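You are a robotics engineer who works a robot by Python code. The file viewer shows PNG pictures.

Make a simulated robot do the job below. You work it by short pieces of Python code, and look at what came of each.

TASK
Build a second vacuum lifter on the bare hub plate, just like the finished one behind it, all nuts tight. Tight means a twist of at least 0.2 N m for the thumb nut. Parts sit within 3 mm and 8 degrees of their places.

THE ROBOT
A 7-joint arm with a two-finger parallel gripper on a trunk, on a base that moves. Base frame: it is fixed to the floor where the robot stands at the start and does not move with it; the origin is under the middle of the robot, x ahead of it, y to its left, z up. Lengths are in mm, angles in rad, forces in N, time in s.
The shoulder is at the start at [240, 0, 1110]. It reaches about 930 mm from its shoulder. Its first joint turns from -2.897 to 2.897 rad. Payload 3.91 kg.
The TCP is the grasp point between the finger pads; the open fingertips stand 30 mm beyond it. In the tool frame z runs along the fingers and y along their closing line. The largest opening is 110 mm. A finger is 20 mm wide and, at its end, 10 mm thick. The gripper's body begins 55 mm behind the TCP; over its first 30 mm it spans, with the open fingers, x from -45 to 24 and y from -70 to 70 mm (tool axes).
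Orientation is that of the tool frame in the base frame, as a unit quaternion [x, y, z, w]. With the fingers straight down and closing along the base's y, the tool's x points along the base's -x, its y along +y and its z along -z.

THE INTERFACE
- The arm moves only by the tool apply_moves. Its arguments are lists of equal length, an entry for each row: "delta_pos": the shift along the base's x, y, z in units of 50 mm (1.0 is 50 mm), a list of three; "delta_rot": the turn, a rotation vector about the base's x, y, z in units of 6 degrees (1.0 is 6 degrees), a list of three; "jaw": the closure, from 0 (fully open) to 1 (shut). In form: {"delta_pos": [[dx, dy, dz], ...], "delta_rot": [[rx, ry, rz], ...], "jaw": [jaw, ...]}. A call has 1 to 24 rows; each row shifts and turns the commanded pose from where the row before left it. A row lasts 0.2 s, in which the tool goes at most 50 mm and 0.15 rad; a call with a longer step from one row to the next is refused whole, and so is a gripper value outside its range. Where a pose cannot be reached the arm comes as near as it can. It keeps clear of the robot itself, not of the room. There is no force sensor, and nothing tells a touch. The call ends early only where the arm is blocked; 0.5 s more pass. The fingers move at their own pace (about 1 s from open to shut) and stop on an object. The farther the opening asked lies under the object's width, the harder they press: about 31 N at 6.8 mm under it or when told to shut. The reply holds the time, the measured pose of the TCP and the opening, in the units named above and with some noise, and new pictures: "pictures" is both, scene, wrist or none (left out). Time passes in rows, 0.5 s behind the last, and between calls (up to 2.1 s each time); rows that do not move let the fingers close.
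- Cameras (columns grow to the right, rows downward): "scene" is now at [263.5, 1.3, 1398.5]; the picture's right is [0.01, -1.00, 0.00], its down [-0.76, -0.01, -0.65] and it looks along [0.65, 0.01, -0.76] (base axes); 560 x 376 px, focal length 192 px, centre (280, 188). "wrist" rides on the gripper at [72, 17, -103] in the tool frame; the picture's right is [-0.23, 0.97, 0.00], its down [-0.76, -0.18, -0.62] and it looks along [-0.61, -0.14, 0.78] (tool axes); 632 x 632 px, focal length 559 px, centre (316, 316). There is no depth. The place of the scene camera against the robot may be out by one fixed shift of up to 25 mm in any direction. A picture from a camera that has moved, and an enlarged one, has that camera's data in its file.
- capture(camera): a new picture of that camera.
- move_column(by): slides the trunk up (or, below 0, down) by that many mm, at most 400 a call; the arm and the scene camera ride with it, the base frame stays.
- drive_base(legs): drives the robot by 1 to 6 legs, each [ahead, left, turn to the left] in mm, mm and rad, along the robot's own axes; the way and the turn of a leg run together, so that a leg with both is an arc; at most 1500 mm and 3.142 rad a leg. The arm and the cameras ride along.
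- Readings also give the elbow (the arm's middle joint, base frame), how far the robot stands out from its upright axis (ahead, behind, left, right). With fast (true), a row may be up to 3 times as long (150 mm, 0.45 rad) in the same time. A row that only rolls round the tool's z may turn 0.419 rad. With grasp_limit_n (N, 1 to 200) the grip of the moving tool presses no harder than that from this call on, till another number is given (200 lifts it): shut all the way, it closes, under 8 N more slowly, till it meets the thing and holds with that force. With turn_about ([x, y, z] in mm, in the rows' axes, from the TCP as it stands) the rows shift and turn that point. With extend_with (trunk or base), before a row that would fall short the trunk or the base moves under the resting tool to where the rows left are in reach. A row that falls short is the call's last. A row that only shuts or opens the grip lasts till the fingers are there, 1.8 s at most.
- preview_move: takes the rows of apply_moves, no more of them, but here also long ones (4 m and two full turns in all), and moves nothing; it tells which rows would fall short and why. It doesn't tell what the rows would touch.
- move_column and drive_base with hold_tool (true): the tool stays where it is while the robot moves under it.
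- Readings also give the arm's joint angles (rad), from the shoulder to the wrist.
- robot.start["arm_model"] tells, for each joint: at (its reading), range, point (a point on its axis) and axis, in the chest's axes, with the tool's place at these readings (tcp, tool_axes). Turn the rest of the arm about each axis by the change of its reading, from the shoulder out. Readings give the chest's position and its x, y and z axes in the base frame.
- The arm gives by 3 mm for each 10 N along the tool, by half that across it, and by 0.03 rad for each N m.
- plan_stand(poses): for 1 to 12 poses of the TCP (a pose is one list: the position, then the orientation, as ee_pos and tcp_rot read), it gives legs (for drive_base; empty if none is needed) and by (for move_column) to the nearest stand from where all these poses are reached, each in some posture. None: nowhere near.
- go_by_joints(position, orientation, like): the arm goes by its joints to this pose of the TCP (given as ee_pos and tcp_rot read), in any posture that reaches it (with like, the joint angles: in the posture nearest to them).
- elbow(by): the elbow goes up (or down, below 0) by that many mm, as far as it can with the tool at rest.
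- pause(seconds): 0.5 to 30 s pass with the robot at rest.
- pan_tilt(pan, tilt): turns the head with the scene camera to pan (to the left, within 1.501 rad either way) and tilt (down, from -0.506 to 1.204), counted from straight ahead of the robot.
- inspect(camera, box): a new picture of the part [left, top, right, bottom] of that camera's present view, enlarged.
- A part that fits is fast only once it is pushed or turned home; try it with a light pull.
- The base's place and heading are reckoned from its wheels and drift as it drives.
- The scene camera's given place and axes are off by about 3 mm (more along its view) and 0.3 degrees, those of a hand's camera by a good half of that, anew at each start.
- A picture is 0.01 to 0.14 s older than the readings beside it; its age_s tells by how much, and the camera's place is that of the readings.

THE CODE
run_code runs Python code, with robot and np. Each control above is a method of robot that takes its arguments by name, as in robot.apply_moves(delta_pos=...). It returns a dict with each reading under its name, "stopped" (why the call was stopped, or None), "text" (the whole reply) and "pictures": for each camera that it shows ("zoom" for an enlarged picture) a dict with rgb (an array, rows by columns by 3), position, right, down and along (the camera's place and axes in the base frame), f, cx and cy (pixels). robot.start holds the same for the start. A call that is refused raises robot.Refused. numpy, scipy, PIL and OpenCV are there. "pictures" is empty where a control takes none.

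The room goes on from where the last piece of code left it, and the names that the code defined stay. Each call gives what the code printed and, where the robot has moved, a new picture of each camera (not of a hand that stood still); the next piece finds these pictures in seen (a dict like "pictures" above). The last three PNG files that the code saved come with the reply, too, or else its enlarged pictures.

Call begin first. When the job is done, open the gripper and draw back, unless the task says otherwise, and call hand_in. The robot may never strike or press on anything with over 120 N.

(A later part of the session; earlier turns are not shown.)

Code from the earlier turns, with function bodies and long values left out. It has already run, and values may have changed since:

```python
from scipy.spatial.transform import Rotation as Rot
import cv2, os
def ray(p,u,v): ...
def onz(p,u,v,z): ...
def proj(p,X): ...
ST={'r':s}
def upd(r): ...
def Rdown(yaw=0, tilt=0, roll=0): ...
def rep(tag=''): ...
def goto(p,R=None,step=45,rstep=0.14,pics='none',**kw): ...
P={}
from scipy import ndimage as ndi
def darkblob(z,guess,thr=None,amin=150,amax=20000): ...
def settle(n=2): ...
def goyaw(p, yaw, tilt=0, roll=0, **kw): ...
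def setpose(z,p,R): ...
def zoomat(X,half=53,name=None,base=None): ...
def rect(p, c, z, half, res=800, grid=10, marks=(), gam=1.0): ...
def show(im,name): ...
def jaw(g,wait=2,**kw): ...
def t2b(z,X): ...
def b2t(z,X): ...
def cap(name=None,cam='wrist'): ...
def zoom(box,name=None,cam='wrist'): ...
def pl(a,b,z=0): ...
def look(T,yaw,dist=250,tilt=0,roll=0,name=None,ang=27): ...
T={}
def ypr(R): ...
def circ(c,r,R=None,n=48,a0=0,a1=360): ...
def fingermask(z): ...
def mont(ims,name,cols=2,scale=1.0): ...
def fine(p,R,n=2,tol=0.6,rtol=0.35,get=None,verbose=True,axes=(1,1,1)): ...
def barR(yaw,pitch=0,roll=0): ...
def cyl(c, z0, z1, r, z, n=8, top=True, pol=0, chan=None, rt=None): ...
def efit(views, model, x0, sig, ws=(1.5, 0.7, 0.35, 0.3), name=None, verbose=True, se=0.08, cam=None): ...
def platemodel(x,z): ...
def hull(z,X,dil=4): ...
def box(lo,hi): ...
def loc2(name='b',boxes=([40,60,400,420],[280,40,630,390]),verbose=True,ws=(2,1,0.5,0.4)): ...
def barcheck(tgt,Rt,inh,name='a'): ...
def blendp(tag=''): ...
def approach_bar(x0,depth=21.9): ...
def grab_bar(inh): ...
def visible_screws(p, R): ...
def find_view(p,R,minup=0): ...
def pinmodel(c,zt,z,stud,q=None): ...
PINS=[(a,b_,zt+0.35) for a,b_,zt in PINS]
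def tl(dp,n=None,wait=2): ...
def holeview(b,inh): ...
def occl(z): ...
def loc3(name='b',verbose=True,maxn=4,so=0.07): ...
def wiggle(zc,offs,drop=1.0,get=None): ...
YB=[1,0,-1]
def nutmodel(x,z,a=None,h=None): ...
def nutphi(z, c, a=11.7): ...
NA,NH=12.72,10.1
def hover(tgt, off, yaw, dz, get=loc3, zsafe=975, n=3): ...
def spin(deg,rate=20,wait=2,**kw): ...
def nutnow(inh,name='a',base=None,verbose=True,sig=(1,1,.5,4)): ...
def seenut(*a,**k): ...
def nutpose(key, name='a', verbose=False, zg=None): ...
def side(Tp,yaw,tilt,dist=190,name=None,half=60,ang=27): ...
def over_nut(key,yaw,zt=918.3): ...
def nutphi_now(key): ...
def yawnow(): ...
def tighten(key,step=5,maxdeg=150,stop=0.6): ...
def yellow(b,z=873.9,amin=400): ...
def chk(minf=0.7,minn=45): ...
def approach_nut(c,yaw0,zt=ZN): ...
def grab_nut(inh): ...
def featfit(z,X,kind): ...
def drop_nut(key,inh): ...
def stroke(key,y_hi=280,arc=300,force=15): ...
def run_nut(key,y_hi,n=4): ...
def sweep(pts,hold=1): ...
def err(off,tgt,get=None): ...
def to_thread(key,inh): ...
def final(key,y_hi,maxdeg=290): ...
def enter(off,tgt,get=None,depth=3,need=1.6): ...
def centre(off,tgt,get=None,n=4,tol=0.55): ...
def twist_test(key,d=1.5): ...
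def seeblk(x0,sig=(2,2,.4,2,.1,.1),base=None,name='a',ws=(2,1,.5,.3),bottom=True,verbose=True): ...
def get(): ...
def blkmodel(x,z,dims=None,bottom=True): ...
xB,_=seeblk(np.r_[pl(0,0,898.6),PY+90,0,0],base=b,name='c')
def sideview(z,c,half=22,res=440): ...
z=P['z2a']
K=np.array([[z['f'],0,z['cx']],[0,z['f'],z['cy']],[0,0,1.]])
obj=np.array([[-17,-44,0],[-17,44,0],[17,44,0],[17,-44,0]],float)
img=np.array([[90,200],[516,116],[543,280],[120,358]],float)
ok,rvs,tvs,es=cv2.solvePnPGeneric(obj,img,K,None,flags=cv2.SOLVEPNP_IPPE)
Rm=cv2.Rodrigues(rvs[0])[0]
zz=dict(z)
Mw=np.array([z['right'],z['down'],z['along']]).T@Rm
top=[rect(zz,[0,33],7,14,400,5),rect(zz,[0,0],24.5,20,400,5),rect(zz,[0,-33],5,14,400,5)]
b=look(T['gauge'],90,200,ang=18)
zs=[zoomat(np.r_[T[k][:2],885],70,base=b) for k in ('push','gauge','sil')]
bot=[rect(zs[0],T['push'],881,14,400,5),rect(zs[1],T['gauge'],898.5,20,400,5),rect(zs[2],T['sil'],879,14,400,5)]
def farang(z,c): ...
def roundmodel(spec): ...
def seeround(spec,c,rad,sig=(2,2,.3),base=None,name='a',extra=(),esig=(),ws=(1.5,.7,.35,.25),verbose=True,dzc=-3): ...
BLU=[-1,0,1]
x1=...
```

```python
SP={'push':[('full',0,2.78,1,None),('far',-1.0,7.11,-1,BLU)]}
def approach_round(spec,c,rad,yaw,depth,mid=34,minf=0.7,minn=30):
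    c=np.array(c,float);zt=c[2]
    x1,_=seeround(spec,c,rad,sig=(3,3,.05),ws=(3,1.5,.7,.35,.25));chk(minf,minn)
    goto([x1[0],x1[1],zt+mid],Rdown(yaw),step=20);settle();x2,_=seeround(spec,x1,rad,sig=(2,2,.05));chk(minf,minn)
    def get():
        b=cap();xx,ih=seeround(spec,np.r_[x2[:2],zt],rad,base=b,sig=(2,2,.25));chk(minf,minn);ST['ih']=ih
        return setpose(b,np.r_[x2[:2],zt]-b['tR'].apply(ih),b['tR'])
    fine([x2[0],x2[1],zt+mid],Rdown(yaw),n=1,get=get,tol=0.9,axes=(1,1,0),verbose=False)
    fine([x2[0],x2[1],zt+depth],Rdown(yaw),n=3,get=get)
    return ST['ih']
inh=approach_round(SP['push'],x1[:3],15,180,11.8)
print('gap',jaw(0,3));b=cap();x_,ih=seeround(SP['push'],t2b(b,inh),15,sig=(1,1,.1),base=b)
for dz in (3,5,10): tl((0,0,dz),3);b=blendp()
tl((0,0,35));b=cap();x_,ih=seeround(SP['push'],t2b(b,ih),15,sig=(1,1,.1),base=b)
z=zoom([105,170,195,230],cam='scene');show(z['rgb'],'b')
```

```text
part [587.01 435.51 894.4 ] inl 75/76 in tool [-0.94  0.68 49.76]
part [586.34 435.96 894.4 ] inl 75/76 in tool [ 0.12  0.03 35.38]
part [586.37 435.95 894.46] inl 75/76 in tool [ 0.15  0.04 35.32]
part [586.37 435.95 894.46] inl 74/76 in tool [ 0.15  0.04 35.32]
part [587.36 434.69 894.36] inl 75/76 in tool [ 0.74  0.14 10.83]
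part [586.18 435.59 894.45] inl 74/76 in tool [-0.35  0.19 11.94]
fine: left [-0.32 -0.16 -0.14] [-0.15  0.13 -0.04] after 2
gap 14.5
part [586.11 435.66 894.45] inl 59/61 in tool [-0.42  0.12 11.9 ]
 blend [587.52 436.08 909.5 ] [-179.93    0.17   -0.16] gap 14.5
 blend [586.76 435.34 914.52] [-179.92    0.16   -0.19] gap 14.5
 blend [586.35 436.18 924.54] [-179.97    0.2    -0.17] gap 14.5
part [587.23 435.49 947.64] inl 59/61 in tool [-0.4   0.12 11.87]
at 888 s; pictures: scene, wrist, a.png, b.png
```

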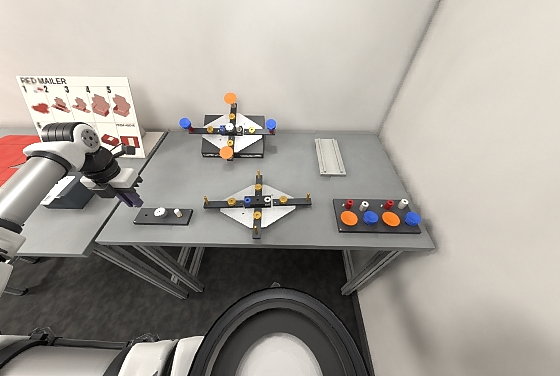

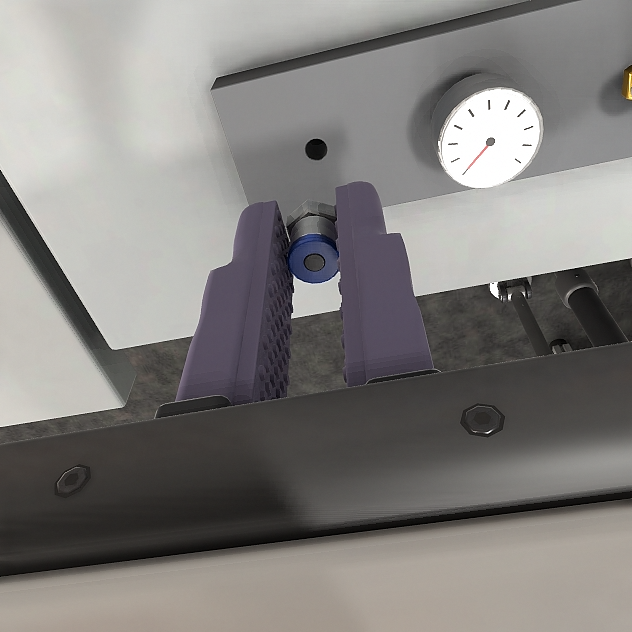

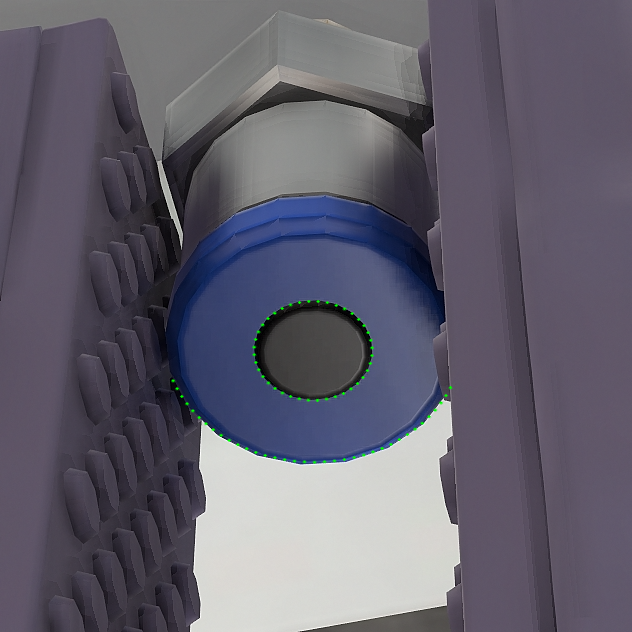

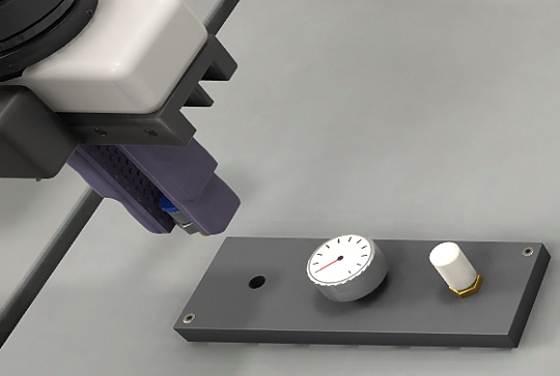

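```python
z=ST['z'];o,d=ray(z,327,19);o=b2t(z,o);d=z['tR'].inv().apply(d)
for xx in (1.8,2.2,2.6): print(xx,o+d*(xx-o[0])/d[0])
inh=ih
RB=barR(xB[3]);PORT={k:xB[:3]+RB.apply([t,0,0]) for k,t in dict(push=33,gauge=0,sil=-33).items()}
_ff=featfit
def featfit(z,X,kind):
    if kind in('port','ring'):
        def model(x,z):
            c=np.array([x[0],x[1],X[2]]);m=[(circ(c-[0,0,.05],3.54,None,40),1,None)]
            if kind=='ring': m.append((circ(c+[0,0,.25],10.25,None,48),0,None))
            return m
        x=efit([z],model,X[:2],[1.5,1.5],ws=(1.2,0.6,0.3,0.25),verbose=False,se=0.1)
        return np.array([x[0],x[1],X[2]]),ST['inl']/max(1,ST['npts']),ST['npts']
    if kind=='nut':
        g=nutphi(z,X,NA-0.1);z['phi0']=g[2]
        x=efit([z],lambda x,z:nutmodel([x[0],x[1],X[2],x[2]],z,NA,NH),g,[1.5,1.5,5],verbose=False,ws=(1,.5,.3),se=0.1)
        return np.array([x[0],x[1],X[2]]),ST['inl']/max(1,ST['npts']),ST['npts']
    return _ff(z,X,kind)
ST['feat']={'pg':(PORT['gauge'],'port'),'ps':(PORT['sil'],'ring'),'pp':(PORT['push'],'ring')}
for i in (6,7,8,9): ST['feat']['s%d'%i]=(pl(*PINS[i]),'stip')
def can(c,r,h): return circ(np.array(c),r,None,12)[0].tolist()+circ(np.array(c)+[0,0,h],r,None,12)[0].tolist()
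ST['held']=[can(inh,8.2,22)]
ST['world']=[xB[:3]+RB.apply(box([-44,-17,-24],[44,17,-23]))]
ST['world']=[]
```

```text
1.8 [ 1.8   1.35 40.53]
2.2 [ 2.2   1.44 39.74]
2.6 [ 2.6   1.53 38.95]
at 888 s; pictures: none, as the robot has not moved
```

```python
off=inh+[0,0,28.5];tgt=PORT['push']
b=hover(tgt,off,183.9,4,zsafe=985);rep()
```

```text
loc3 ['pg', 'ps', 'pp', 's7'] [0.13, 0.12, 0.19, 0.19] [635.82 114.35 957.56] [-176.5     0.11    0.09] corr [-0.56  0.88 -0.09]
loc3 ['pg', 'ps', 's8'] [0.12, 0.09, 0.03] [636.09 113.08 943.66] [-175.98    0.01    0.13] corr [0.03 0.35 0.49]
loc3 ['pg', 'ps', 's8'] [0.09, 0.07, 0.02] [636.16 113.2  942.69] [-175.93   -0.02    0.18] corr [0.4  0.48 0.37]
loc3 ['pg', 'ps', 's8'] [0.12, 0.1, 0.05] [636.11 111.09 942.64] [-175.97    0.      0.16] corr [-0.22  0.21  0.83]
fine: left [0.05 1.52 0.47] [ 0.16  0.01 -0.13] after 3
point err [-0.04 -1.63  3.53]
 t 894.4 p [636.3 111.  941.6] ypr [-175.99   -0.01    0.23] gap 14.5 q [-1.34  1.74  1.56  2.12  1.42  1.5  -0.84] elb [356.9, 340.2, 1168.7]
at 894 s; pictures: scene, wrist, b.png
```

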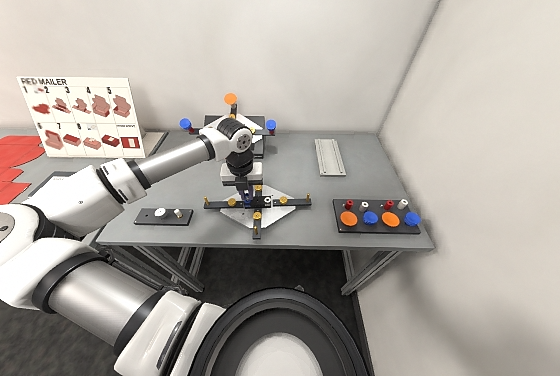

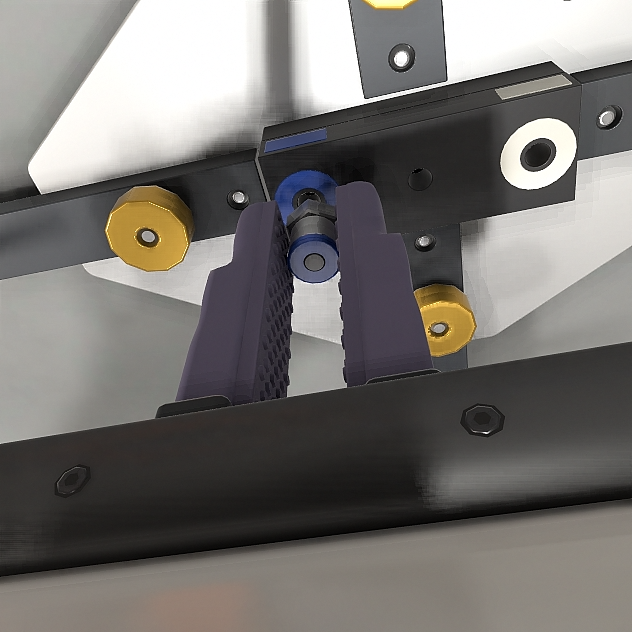

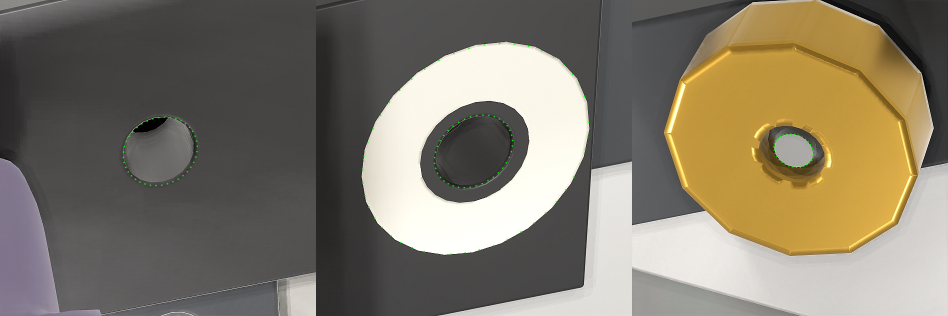

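```python
centre(off,tgt)
ok=enter(off,tgt);print(ok)
b=cap();x_,ih=seeround(SP['push'],t2b(b,inh),18,sig=(1,1,.1),base=b,dzc=-10)
```

```text
err [-0.04 -1.63  3.53] tool [636.11 111.09 942.63] [-175.97    0.      0.16] n 3
err [0.02 0.85 3.52] tool [636.19 113.6  942.63] [-175.95   -0.02    0.2 ] n 3
err [-0.01 -0.18  3.45] tool [636.15 112.55 942.56] [-175.96   -0.02    0.18] n 3
err [-0.01 -0.18  3.46] tool [636.15 112.55 942.56] [-175.96   -0.02    0.18] n 3
err [-0.28 -0.43 -2.2 ] tool [635.88 112.25 936.9 ] [-175.95   -0.01    0.11] n 3
True
part [636.61 111.7  925.49] inl 60/61 in tool [-0.35  0.13 11.84]
at 897 s; pictures: scene, wrist, a.png
```

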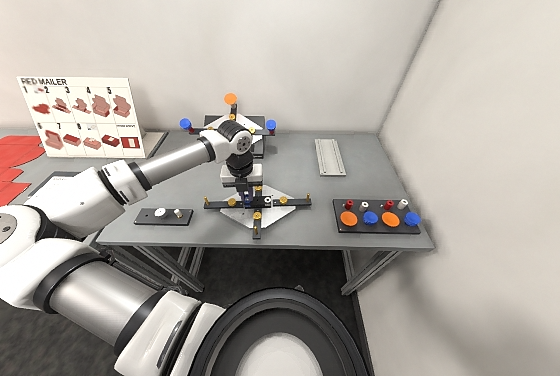

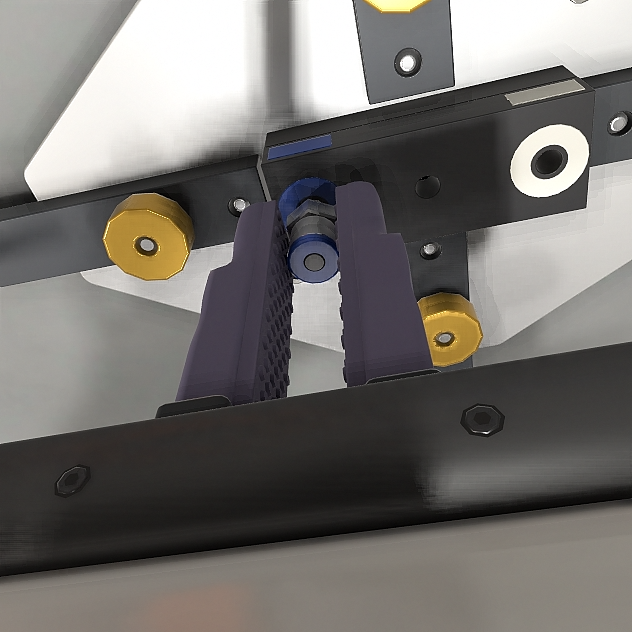

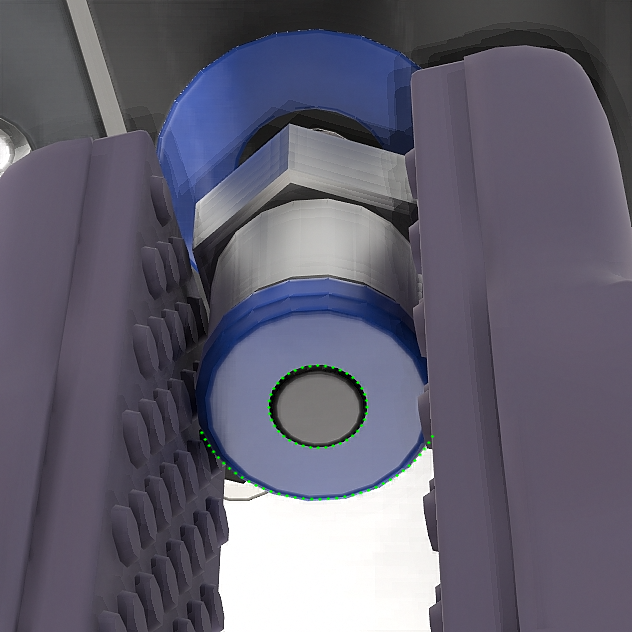

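```python
def pushlog(off,tgt,steps,spec=None,rad=18,inh=None):
    c=0
    for dz in steps:
        tl((0,0,dz),max(1,abs(dz)//2));c+=dz;b=loc3(verbose=False,name=None);e=t2b(b,off)-tgt;s_=''
        if spec is not None:
            x_,ih=seeround(spec,t2b(b,inh),rad,sig=(.05,.3,3),base=b,dzc=-8,verbose=False,ws=(2,1,.5,.3));s_='in hand %s (%d)'%(ih-inh,ST['inl'])
        print('cmd',c,'err',e,'n',b['nobs'],ypr(b['tR']),'gap',b['gap'],s_)
pushlog(off,tgt,[-2,-2,-2,-2,-2,-2],SP['push'],18,inh)
```

```text
cmd -2 err [-0.37 -0.44 -4.37] n 3 [-175.93    0.05    0.19] gap 14.5 in hand [ 0.01 -0.    0.03] (61)
cmd -4 err [-0.36 -0.46 -6.42] n 3 [-175.96   -0.03    0.15] gap 14.5 in hand [ 0.01 -0.    0.03] (60)
cmd -6 err [-0.36 -0.45 -8.52] n 3 [-175.95    0.03    0.17] gap 14.5 in hand [ 0.01 -0.    0.03] (61)
cmd -8 err [-0.13 -0.12 -8.8 ] n 3 [-175.95    0.09    0.06] gap 14.5 in hand [ 0.01 -0.    0.02] (61)
rej pg 1.0 25
cmd -10 err [-0.1  -0.21 -8.73] n 2 [-175.97    0.09    0.05] gap 14.5 in hand [ 0.01 -0.    0.02] (61)
rej s8 0.6 20
cmd -12 err [ 0.18  0.01 -8.4 ] n 2 [-176.02    0.13    0.07] gap 14.5 in hand [ 0.01 -0.    0.03] (61)
at 901 s; pictures: scene, wrist, a.png
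```

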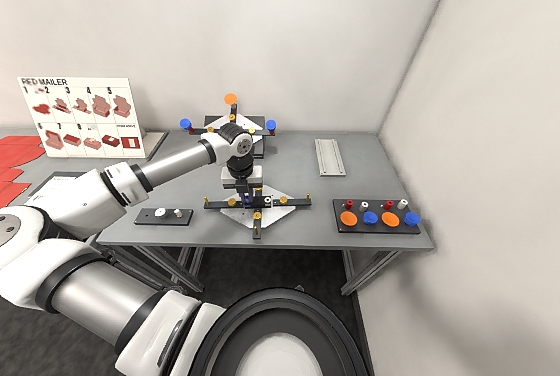

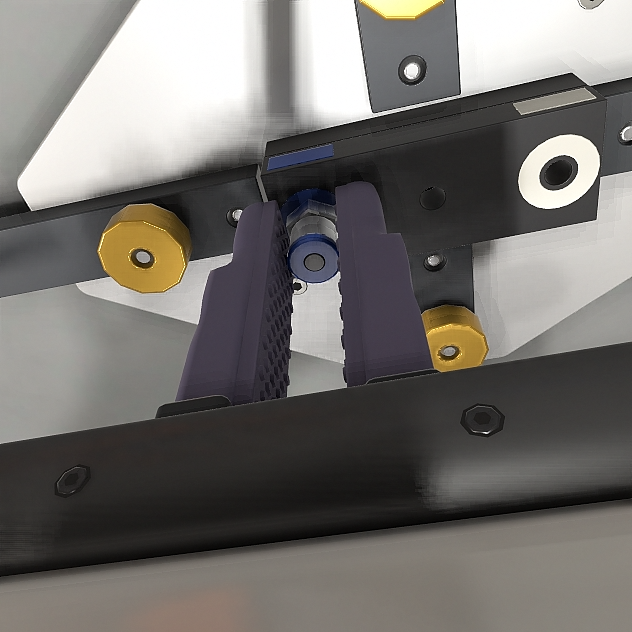

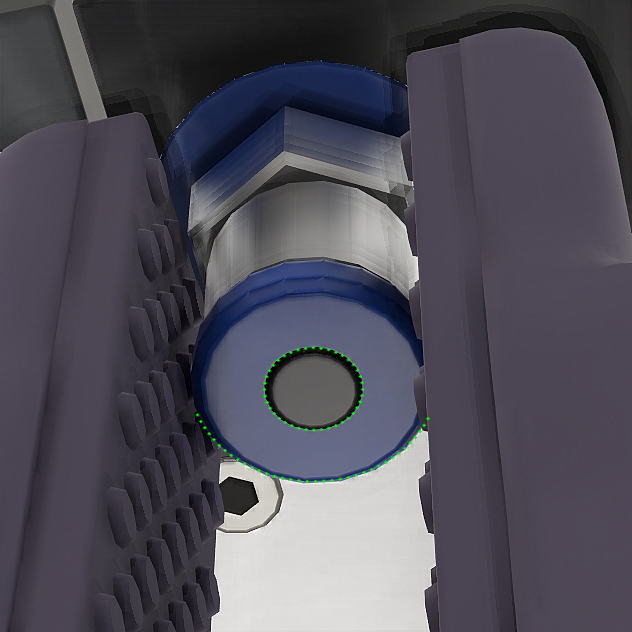

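```python
def snap(c,half=110):
    b=cap();return zoom([316-half+40,230-half,316+half+40,230+half])
z0=zoom([200,100,480,380])
tl((0,0,6),3);b=blendp();tl((0,0,2),2);b=blendp();z1=zoom([200,100,480,380])
mont([z0,z1],'a')
```

```text
blend [636.88 111.44 930.43] [-176.02    0.04    0.06] gap 14.5
 blend [636.56 111.59 932.12] [-176.07   -0.04    0.11] gap 14.5
at 903 s; pictures: scene, wrist, a.png
```

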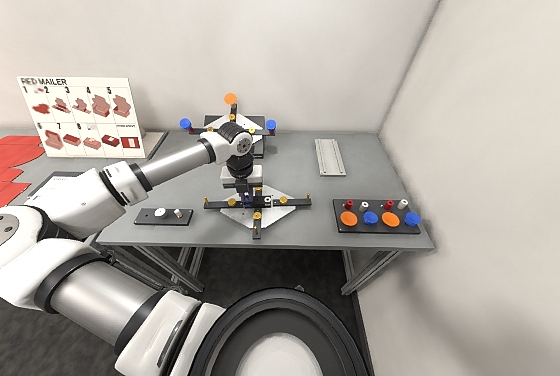

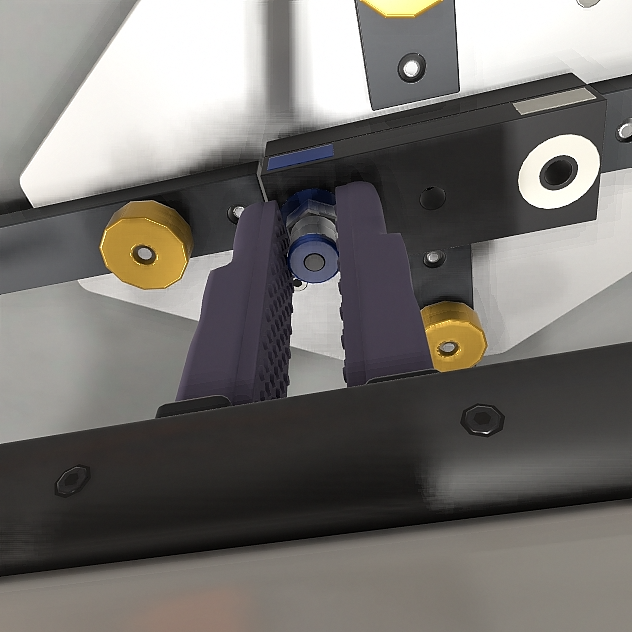

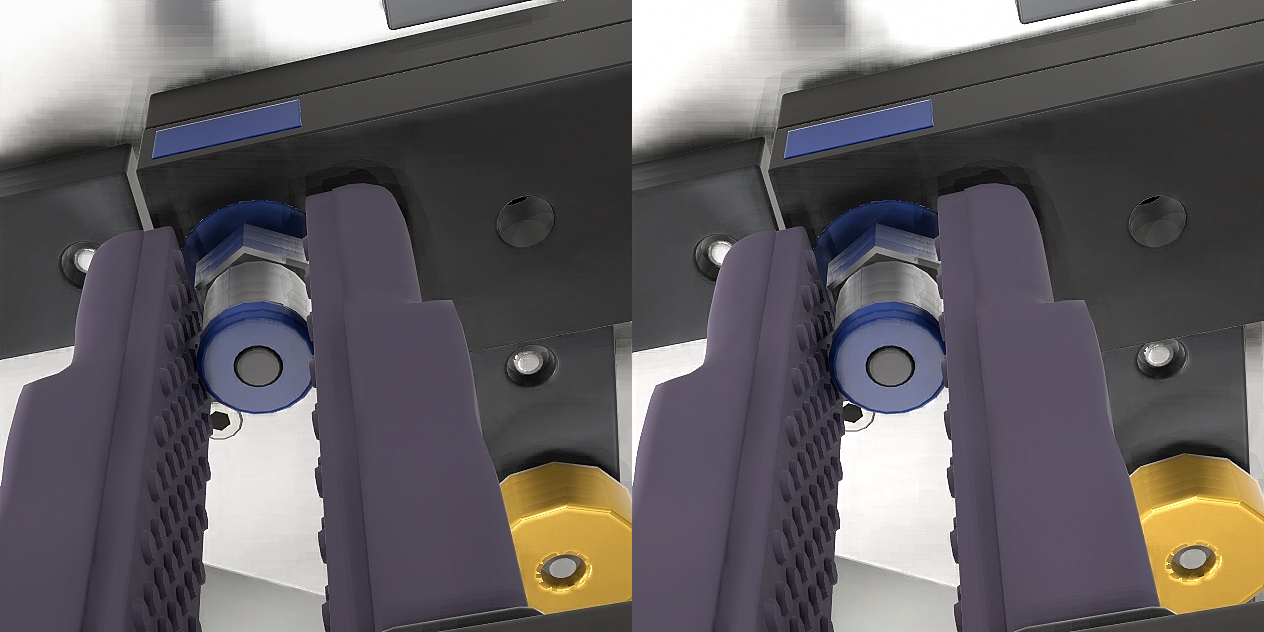

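```python
tl((0,0,-5),3);b=blendp();tl((0,0,2),1);print(jaw(28,3));tl((0,0,45));ST['held']=[]
goyaw([586.2,325.6,990],180);goto([586.2,325.6,958]);settle(3)
x1,ih=seeround(lambda x:[('far',-0.1,x[3],-1,None),('side',(-22,-4),x[4],-1,None)],[586.2,325.6,905.9],22,sig=(2,2,.01),extra=(5,7),esig=(.5,.5),dzc=-12,ws=(2.5,1.2,.6,.3))
```

```text
blend [637.   111.81 930.48] [-175.98    0.03   -0.02] gap 14.5
28.8
part [586.93 325.64 905.9    6.87   6.95] inl 64/64 in tool [-1.07  2.02 53.07]
at 911 s; pictures: scene, wrist, a.png
```

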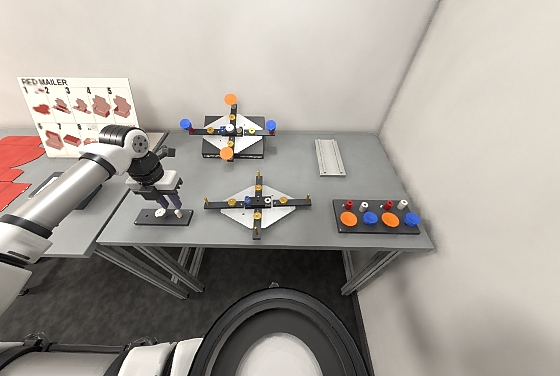

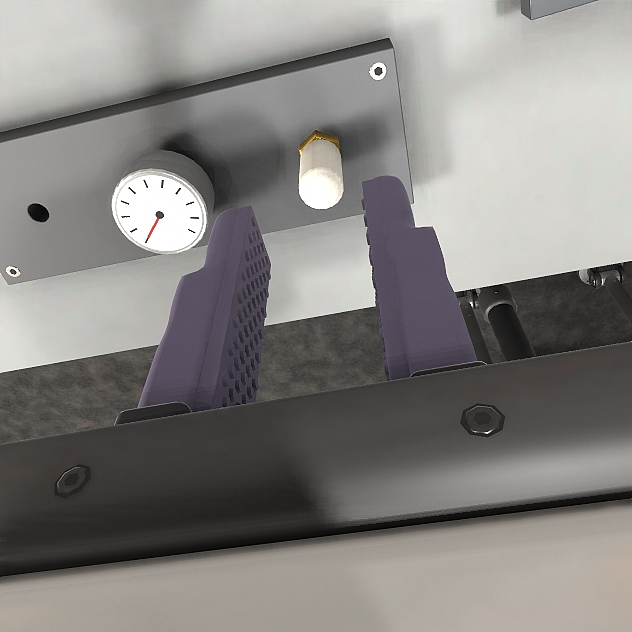

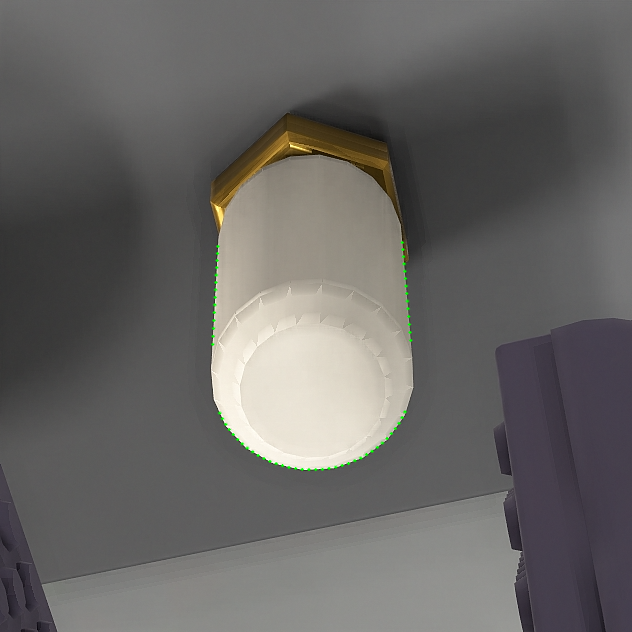

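```python
b=cap();pts=[]
for k in ('fs1','fs2'):
    z=zoomat(T[k],base=b);g=proj(z,T[k]);bl=darkblob(z,g,70);pts.append(onz(z,*bl[1],874.35));print(bl,pts[-1])
cT=(pts[0]+pts[1])/2;print(cT)
z=zoomat([586.3,436,874],base=b);Xf,q,n_=featfit(z,np.array([cT[0],cT[1]+55,873.95]),'port');print(Xf,q)
x1,ih=seeround(lambda x:[('far',x[3],6.95,-1,None),('side',(-22,-4),6.95,-1,None),('near',x[4],6.95,1,YB)],[cT[0],cT[1]-55,905.9],22,sig=(.01,1,.01),extra=(-2.1,-25.7),esig=(2,2),dzc=-12,ws=(1.2,.6,.3),base=b)
```

```text
(np.float64(6.065391852731284), array([318.7, 311.9]), 1927) [608.2  301.64 874.35]
(np.float64(3.2525661401319144), array([ 80.  , 321.95]), 843) [563.99 460.55 874.35]
[586.09 381.09 874.35]
[586.49 436.02 873.95] 0.625
part [586.1  325.79 905.9   -1.85 -25.1 ] inl 89/99 in tool [-1.9   1.87 53.06]
at 911 s; pictures: a.png
```

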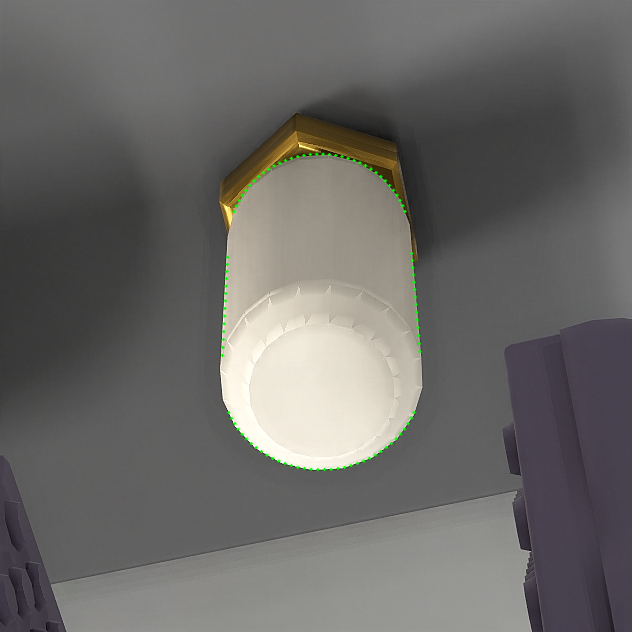

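```python
SP['sil']=[('far',-1.9,6.95,0,None),('side',(-22,-4),6.95,0,None),('near',-25.2,6.95,1,YB)]
_sr=seeround
def seeround(spec,c,rad,**k):
    if spec is SP['sil']: k['dzc']=-12
    return _sr(spec,c,rad,**k)
inh=approach_round(SP['sil'],x1[:3],22,180,2.2,mid=34,minf=0.55)
print('gap',jaw(0,3));b=cap();x_,ih=seeround(SP['sil'],t2b(b,inh),22,sig=(1,1,.1),base=b)
for dz in (3,5,10): tl((0,0,dz),3);b=blendp()
b=cap();x_,ih=seeround(SP['sil'],t2b(b,ih),22,sig=(1,1,.1),base=b,name='c');inh=ih
tl((0,0,45))
```

```text
part [586.08 325.79 905.91] inl 90/100 in tool [-1.92  1.86 53.05]
part [586.25 325.58 905.9 ] inl 78/100 in tool [ 1.21 -0.65 32.57]
part [586.13 325.62 905.7 ] inl 85/99 in tool [ 1.09 -0.68 32.77]
part [585.66 325.92 906.  ] inl 94/100 in tool [-0.23 -0.66 33.2 ]
part [585.67 325.92 906.02] inl 95/100 in tool [-0.22 -0.66 33.18]
part [586.07 326.17 905.71] inl 93/98 in tool [0.07 0.42 2.44]
fine: left [ 0.07 -0.42 -0.24] [0.01 0.16 0.26] after 1
gap 14.3
part [586.31 326.1  905.68] inl 26/41 in tool [0.38 0.53 2.47]
 blend [585.82 326.24 911.27] [179.71   0.16   0.02] gap 14.3
 blend [586.46 326.24 916.17] [179.72   0.17   0.01] gap 14.3
 blend [585.5  327.13 925.89] [179.76   0.12   0.03] gap 14.3
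part [585.89 326.59 923.43] inl 24/38 in tool [0.38 0.54 2.46]
at 919 s; pictures: scene, wrist, a.png, c.png
```

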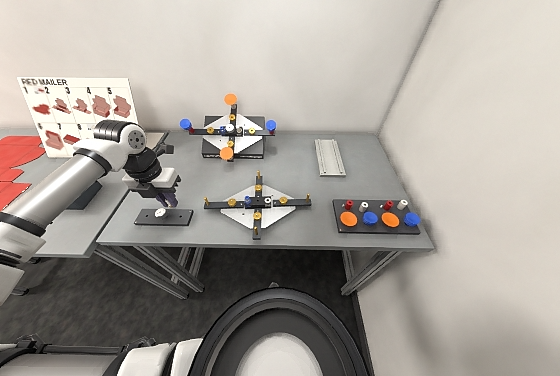

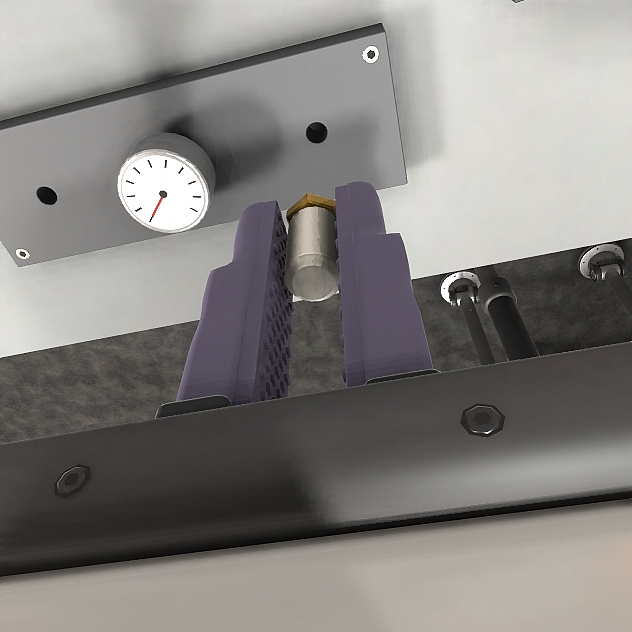

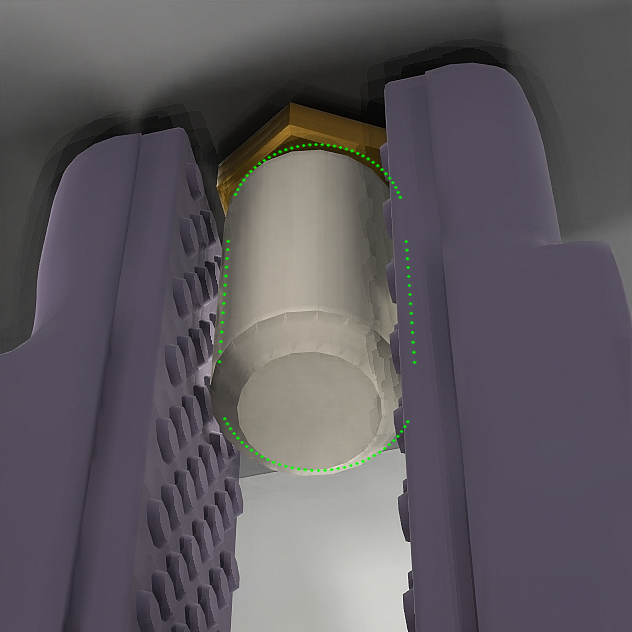

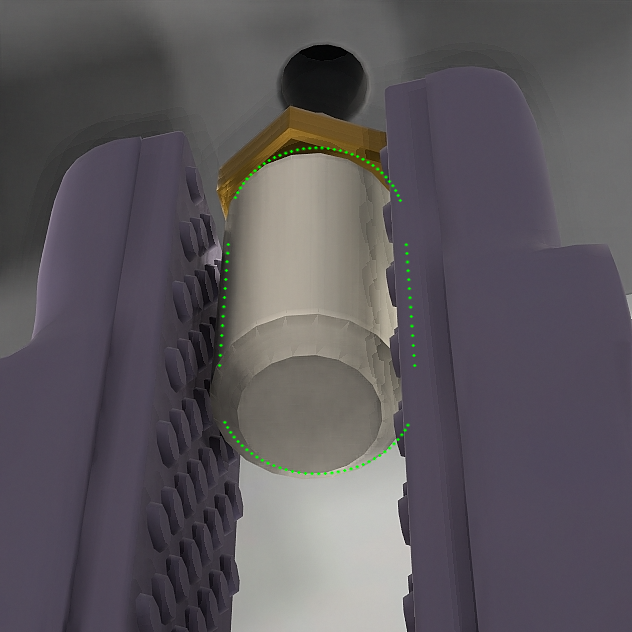

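```python
inh=np.array([0.0,0.12,2.45]);off=inh+[0,0,40];tgt=PORT['sil'];ST['held']=[can(inh,7.8,33)]
ST['feat'].pop('pp',None);ST['feat'].pop('ps',None)
ST['world']=[np.array(can(PORT['push'],8.3,21))]
b=hover(tgt,off,183.9,4,zsafe=995);centre(off,tgt)
ok=enter(off,tgt);print(ok)
z=zoom([230,130,400,320]);show(z['rgb'],'a')
```

```text
rej s9 0.7222222222222222 18
loc3 ['screw', 'screw', 'pg'] [0.21, 0.09, 0.36] [641.52  47.54 959.49] [-175.73    0.      0.23] corr [ 0.74  1.22 -0.57]
loc3 ['screw', 'screw', 'pg', 's6'] [0.15, 0.17, 0.39, 0.15] [640.2   46.67 945.29] [-176.2     0.07    0.25] corr [ 0.13  0.79 -0.26]
fine: left [-0.01  0.05 -0.11] [0.24 0.08 0.1 ] after 1
point err [ 0.08 -0.23  4.11]
err [ 0.08 -0.23  4.1 ] tool [640.2   46.68 945.28] [-176.2     0.07    0.25] n 4
err [ 0.08 -0.23  4.1 ] tool [640.2   46.68 945.28] [-176.2     0.07    0.25] n 4
err [ 0.01 -0.4  -2.39] tool [640.13  46.52 938.8 ] [-176.19    0.07    0.27] n 4
True
at 925 s; pictures: scene, wrist, b.png, a.png
```

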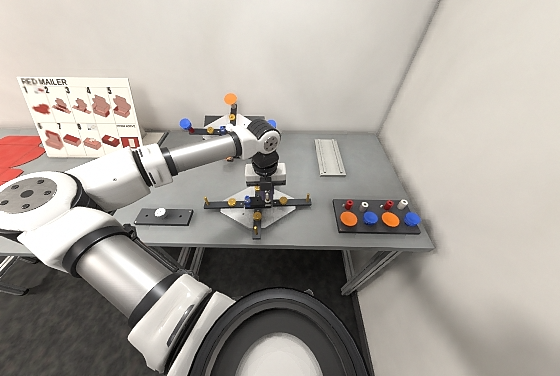

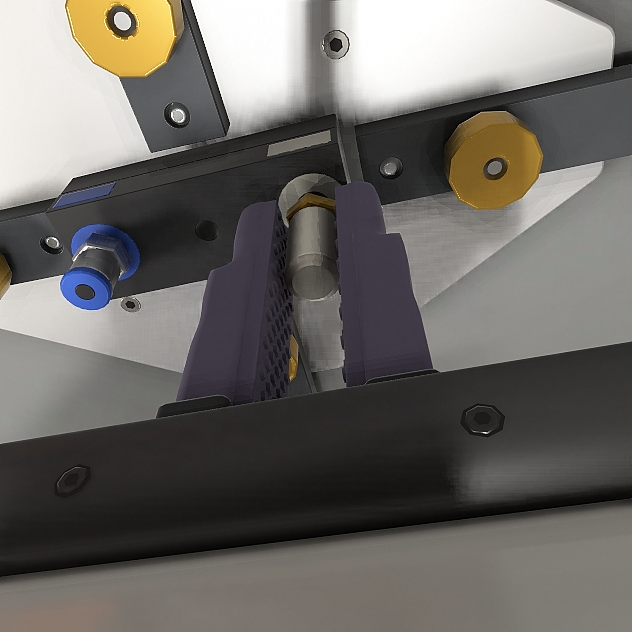

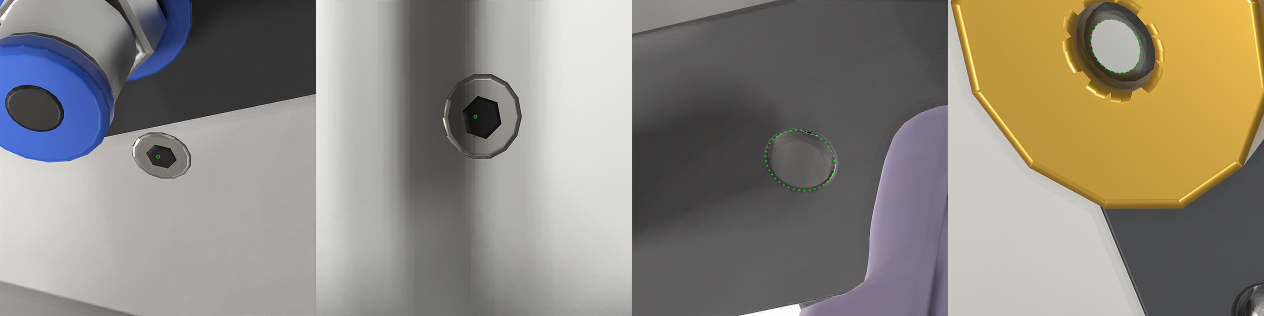

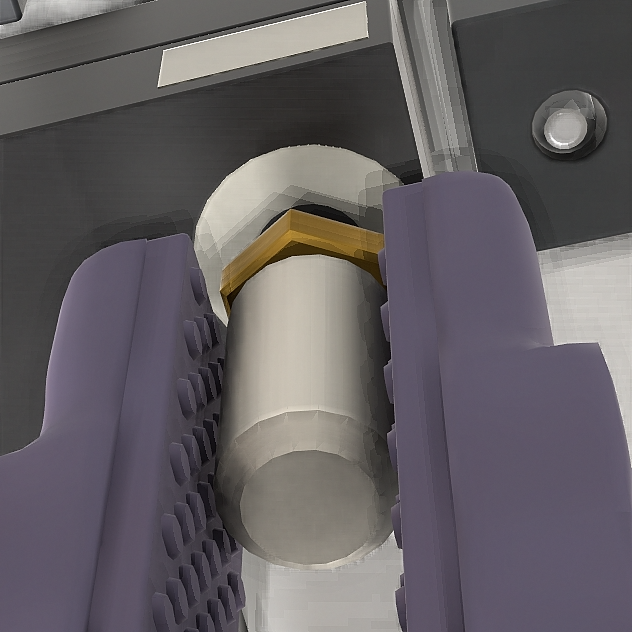

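```python
pushlog(off,tgt,[-3,-3,-3,-3])
z0=zoom([60,100,420,460])
tl((0,0,6),3);e=err(off,tgt);tl((0,0,2),2);e=err(off,tgt);z1=zoom([60,100,420,460])
mont([z0,z1],'a')
```

```text
rej s9 0.8666666666666667 15
cmd -3 err [-0.13 -0.51 -5.61] n 3 [-176.19    0.13    0.22] gap 14.3 
rej s9 0.6875 16
cmd -6 err [-0.06 -0.51 -8.07] n 3 [-176.19    0.15    0.21] gap 14.3 
rej s9 0.8125 16
cmd -9 err [-0.33 -0.2  -9.12] n 3 [-176.17    0.17    0.01] gap 14.3 
cmd -12 err [-0.28 -0.29 -9.08] n 4 [-176.13    0.28   -0.08] gap 14.3 
err [-0.29 -0.47 -8.63] tool [639.82  46.37 932.56] [-176.2     0.09    0.16] n 4
err [-0.3  -0.52 -7.35] tool [639.82  46.24 933.83] [-176.14    0.09    0.06] n 4
at 930 s; pictures: scene, wrist, a.png
```

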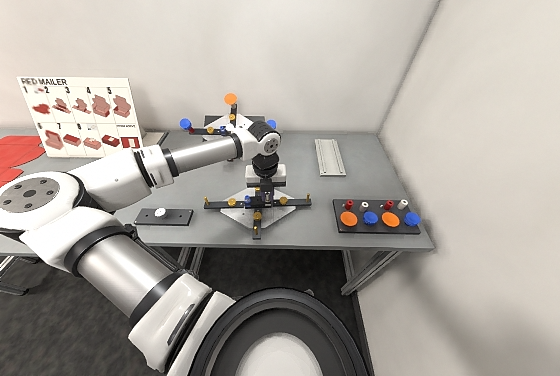

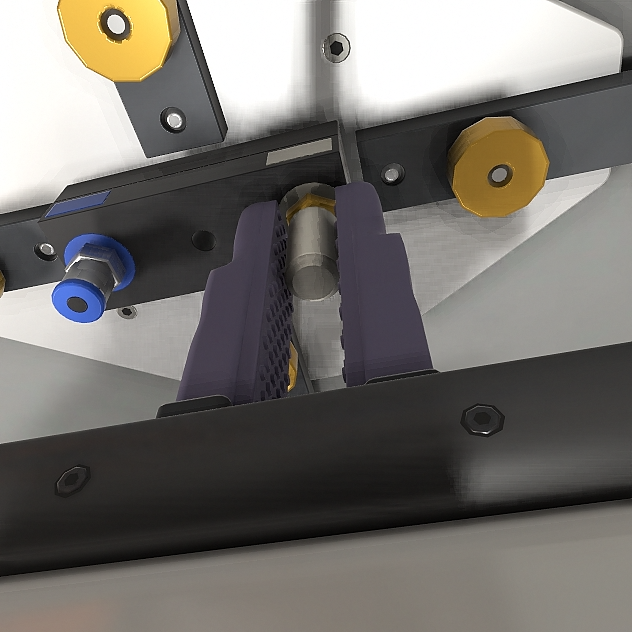

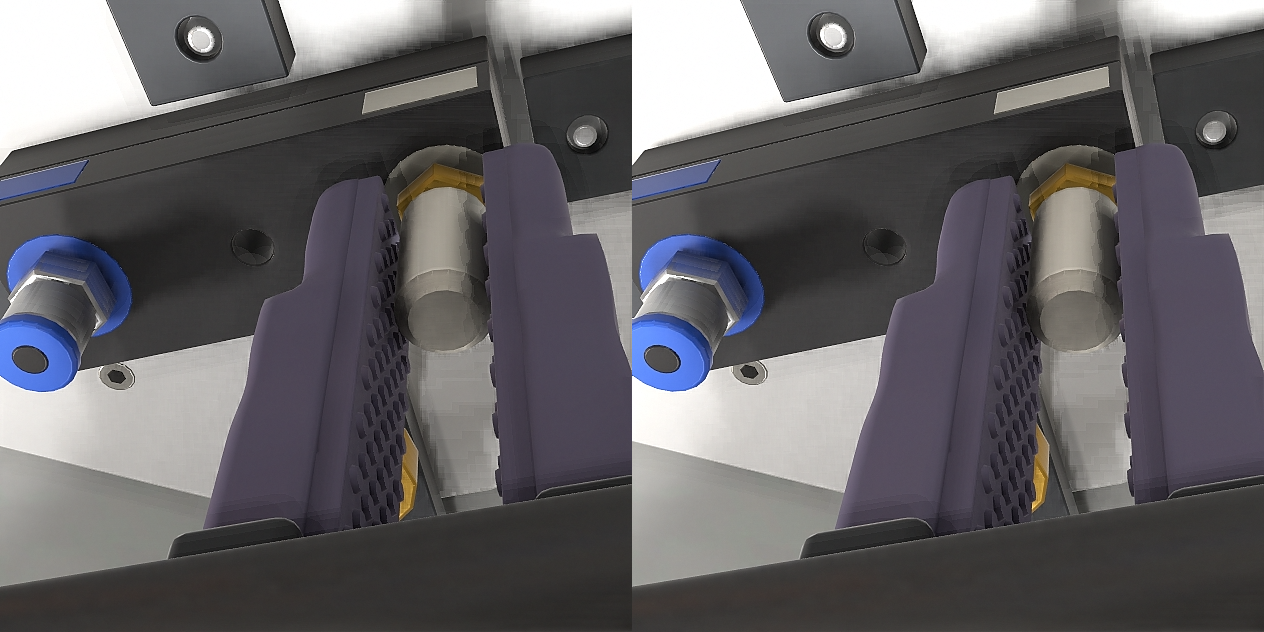

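```python
tl((0,0,-5),3);b=blendp();tl((0,0,2),1);print(jaw(28,3));tl((0,0,45));ST['held']=[]
ST['world']=[np.array(can(PORT['push'],8.3,21)),np.array(can(PORT['sil'],7.8,33))]
ST['feat'].pop('pg');jaw(100,0);goto([645,79,985]);settle(4)
b=loc3();z=zoomat(PORT['gauge'],base=b);setpose(z,b['tp'],b['tR']);Xf,q,n_=featfit(z,PORT['gauge'],'port');print(Xf-PORT['gauge'],q,n_);show(ST['ims'][0],'c')
ST['worldsave']=ST['world']
goyaw([586.2,381,995],90);jaw(48,0);goto([586.2,381,952]);settle(3)
x1,ih=seeround(lambda x:[('full',0,x[3],1,None),('full',-0.2,x[4],-1,None),('far',-1.5,x[5],0,None)],[586.2,381,898.5],22,sig=(2,2,.01),extra=(1.4,14.05,16),esig=(.5,.5,.5),ws=(1.5,.6,.3))
```

```text
blend [639.81  45.86 931.99] [-176.32    0.1     0.01] gap 14.3
28.1
loc3 ['s7', 's8', 's9'] [0.12, 0.12, 0.02] [645.22  79.86 983.76] [-176.18    0.03    0.33] corr [-0.48  0.56  0.04]
[-0.03 -0.85  0.  ] 0.7027027027027027 37
Traceback (most recent call last):
  File "code118", line 6, in seeround
    return _sr(spec,c,rad,**k)
  File "code109", line 17, in seeround
    h=ST['held'];ST['held']=[];fingermask(z);z['fm']=z['fm']|occl(z);ST['held']=h
                                                             ~~~~^^^
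  File "code51", line 5, in occl
    for H in ST.get('world',[]): m|=hull(z,H,1)
                                    ~~~~^^^^^^^
  File "code36", line 14, in hull
    cv2.fillConvexPoly(m,cv2.convexHull(np.clip(proj(z,X),-20000,20000).astype('i4')),1)
    ~~~~~~~~~~~~~~~~~~^^^^^^^^^^^^^^^^^^^^^^^^^^^^^^^^^^^^^^^^^^^^^^^^^^^^^^^^^^^^^^^^^^
cv2.error: OpenCV(4.12.0) /io/opencv/modules/imgproc/src/drawing.cpp:2404: error: (-215:Assertion failed) points.checkVector(2, CV_32S) >= 0 in function 'fillConvexPoly'
at 943 s; pictures: scene, wrist, b.png, c.png
```

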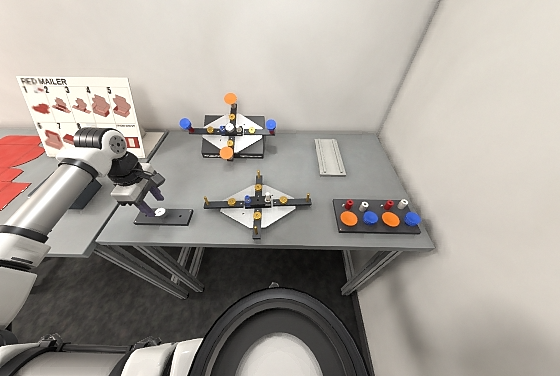

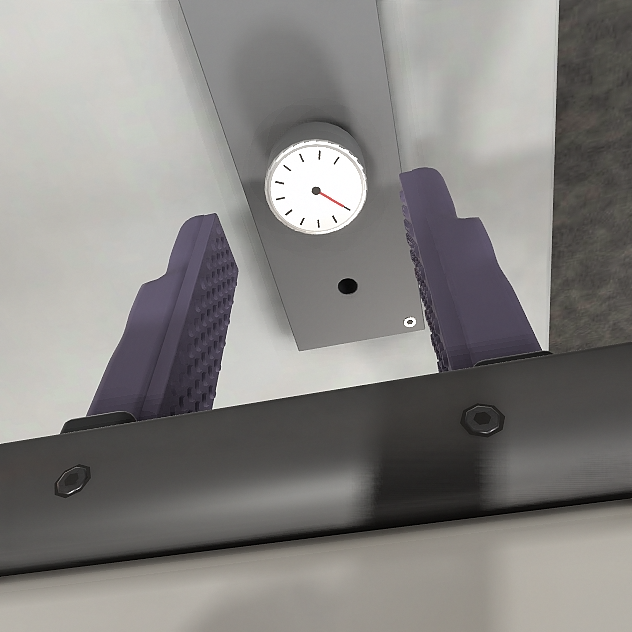

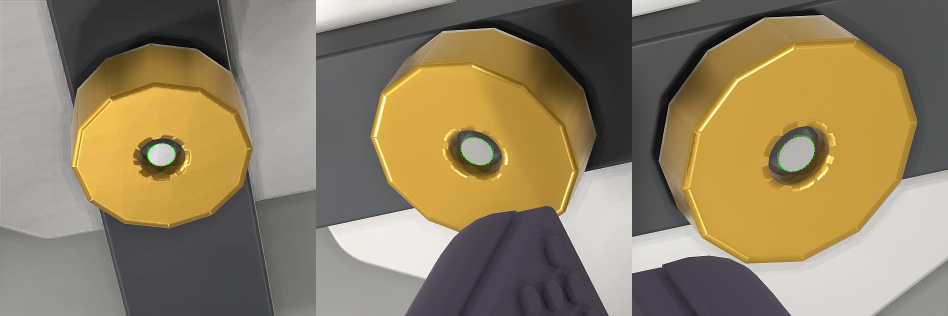

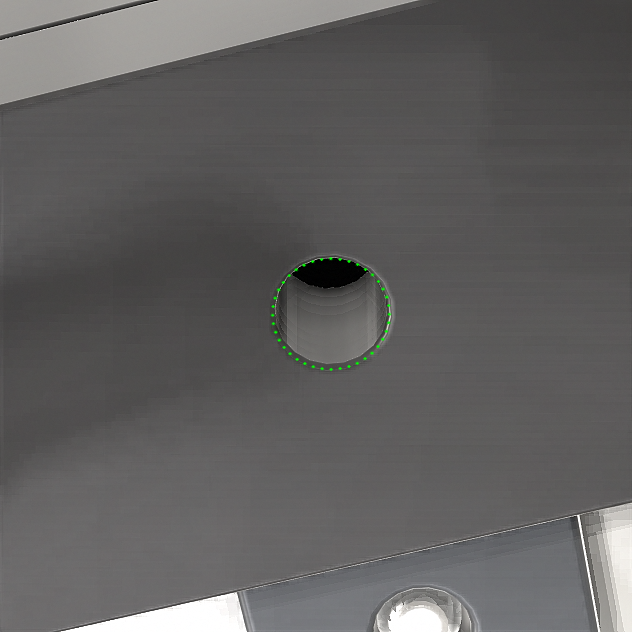

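```python
PORT['gauge']=Xf+[0.12,0,0]
def hull(z,X,dil=4):
    m=np.zeros(z['rgb'].shape[:2],'u1');X=np.array(X)
    dep=(X-z['position'])@z['along'];X=X[dep>10]
    if len(X)<3: return m>0
    cv2.fillConvexPoly(m,cv2.convexHull(np.clip(proj(z,X),-20000,20000).astype('i4')),1)
    return ndi.binary_dilation(m>0,iterations=dil)
x1,ih=seeround(lambda x:[('full',0,x[3],1,None),('full',-0.2,x[4],-1,None),('far',-1.5,x[5],0,None)],[586.2,381,898.5],22,sig=(2,2,.01),extra=(1.4,14.05,16),esig=(.5,.5,.5),ws=(1.5,.6,.3))
```

```text
part [586.4  380.07 898.5    1.43  14.    16.12] inl 102/116 in tool [-0.92  0.44 52.32]
at 943 s; pictures: a.png
```

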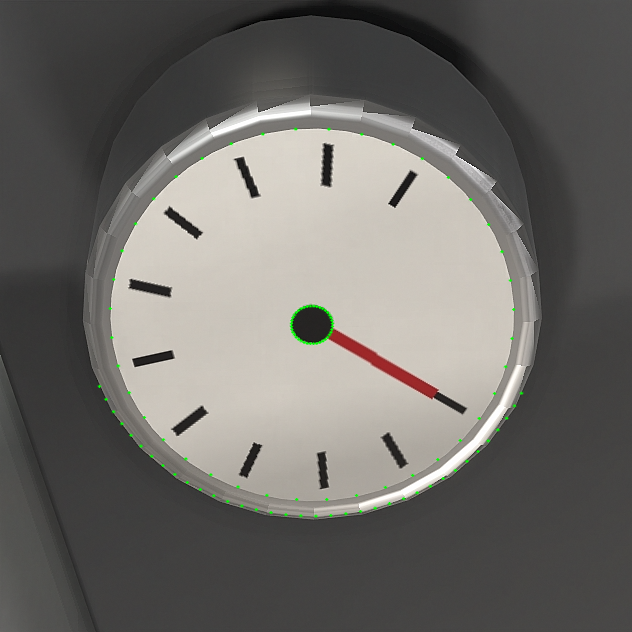

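```python
SP['gauge']=[('full',0,1.43,1,None),('full',-0.2,14.0,-1,None),('far',-1.5,16.1,0,None)]
def needle(z,c):
    im=z['rgb'].astype(int);m=ndi.binary_opening((im[...,0]-im[...,1]>45)&(im[...,0]-im[...,2]>35)&(abs(im[...,1]-im[...,2])<25));ys,xs=np.nonzero(m)
    Q=np.array([onz(z,u+.5,v+.5,c[2]) for u,v in zip(xs[::5],ys[::5])])[:,:2]-c[:2];Q=Q[np.linalg.norm(Q,axis=1)<13].mean(0)
    return np.degrees(np.arctan2(Q[1],Q[0]))%360
print('needle',needle(ST['z'],x1))
inh=approach_round(SP['gauge'],x1[:3],22,90,14.5,mid=36,minf=0.6)
print('gap',jaw(0,3));b=cap();x_,ih=seeround(SP['gauge'],t2b(b,inh),22,sig=(1,1,.2),base=b)
for dz in (3,5,10): tl((0,0,dz),3);b=blendp()
tl((0,0,50));b=cap();x_,ih=seeround(SP['gauge'],t2b(b,ih),22,sig=(1,1,.2),base=b,name='c');inh=ih
nd=needle(ST['z'],x_)-ypr(b['tR'])[0];print('needle in tool',nd)
```

```text
needle 135.75531015811688
part [586.4  380.07 898.5 ] inl 101/115 in tool [-0.93  0.43 52.32]
part [586.04 380.86 898.54] inl 98/115 in tool [ 0.41 -0.66 36.74]
part [586.02 380.76 898.73] inl 97/114 in tool [ 0.51 -0.64 36.55]
part [586.02 380.77 898.73] inl 97/114 in tool [ 0.51 -0.64 36.55]
part [585.59 380.36 898.9 ] inl 76/100 in tool [ 0.61  0.84 14.86]
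part [585.87 379.66 898.79] inl 78/103 in tool [ 0.69 -0.15 14.78]
part [585.83 379.53 898.79] inl 78/102 in tool [-0.31 -0.16 14.75]
fine: left [ 0.17  0.39 -0.25] [-0.3   0.06 -0.25] after 3
gap 30.6
part [585.55 379.61 898.71] inl 59/81 in tool [-0.39  0.16 14.8 ]
 blend [586.14 379.22 916.69] [90.28 -0.31 -0.03] gap 30.6
 blend [585.5  379.51 921.24] [90.28 -0.31 -0.07] gap 30.6
 blend [585.84 379.93 930.66] [90.29 -0.26 -0.04] gap 30.6
part [585.72 380.33 966.32] inl 63/80 in tool [-0.42  0.15 14.85]
needle in tool 45.29032560366559
at 953 s; pictures: scene, wrist, a.png, c.png
```

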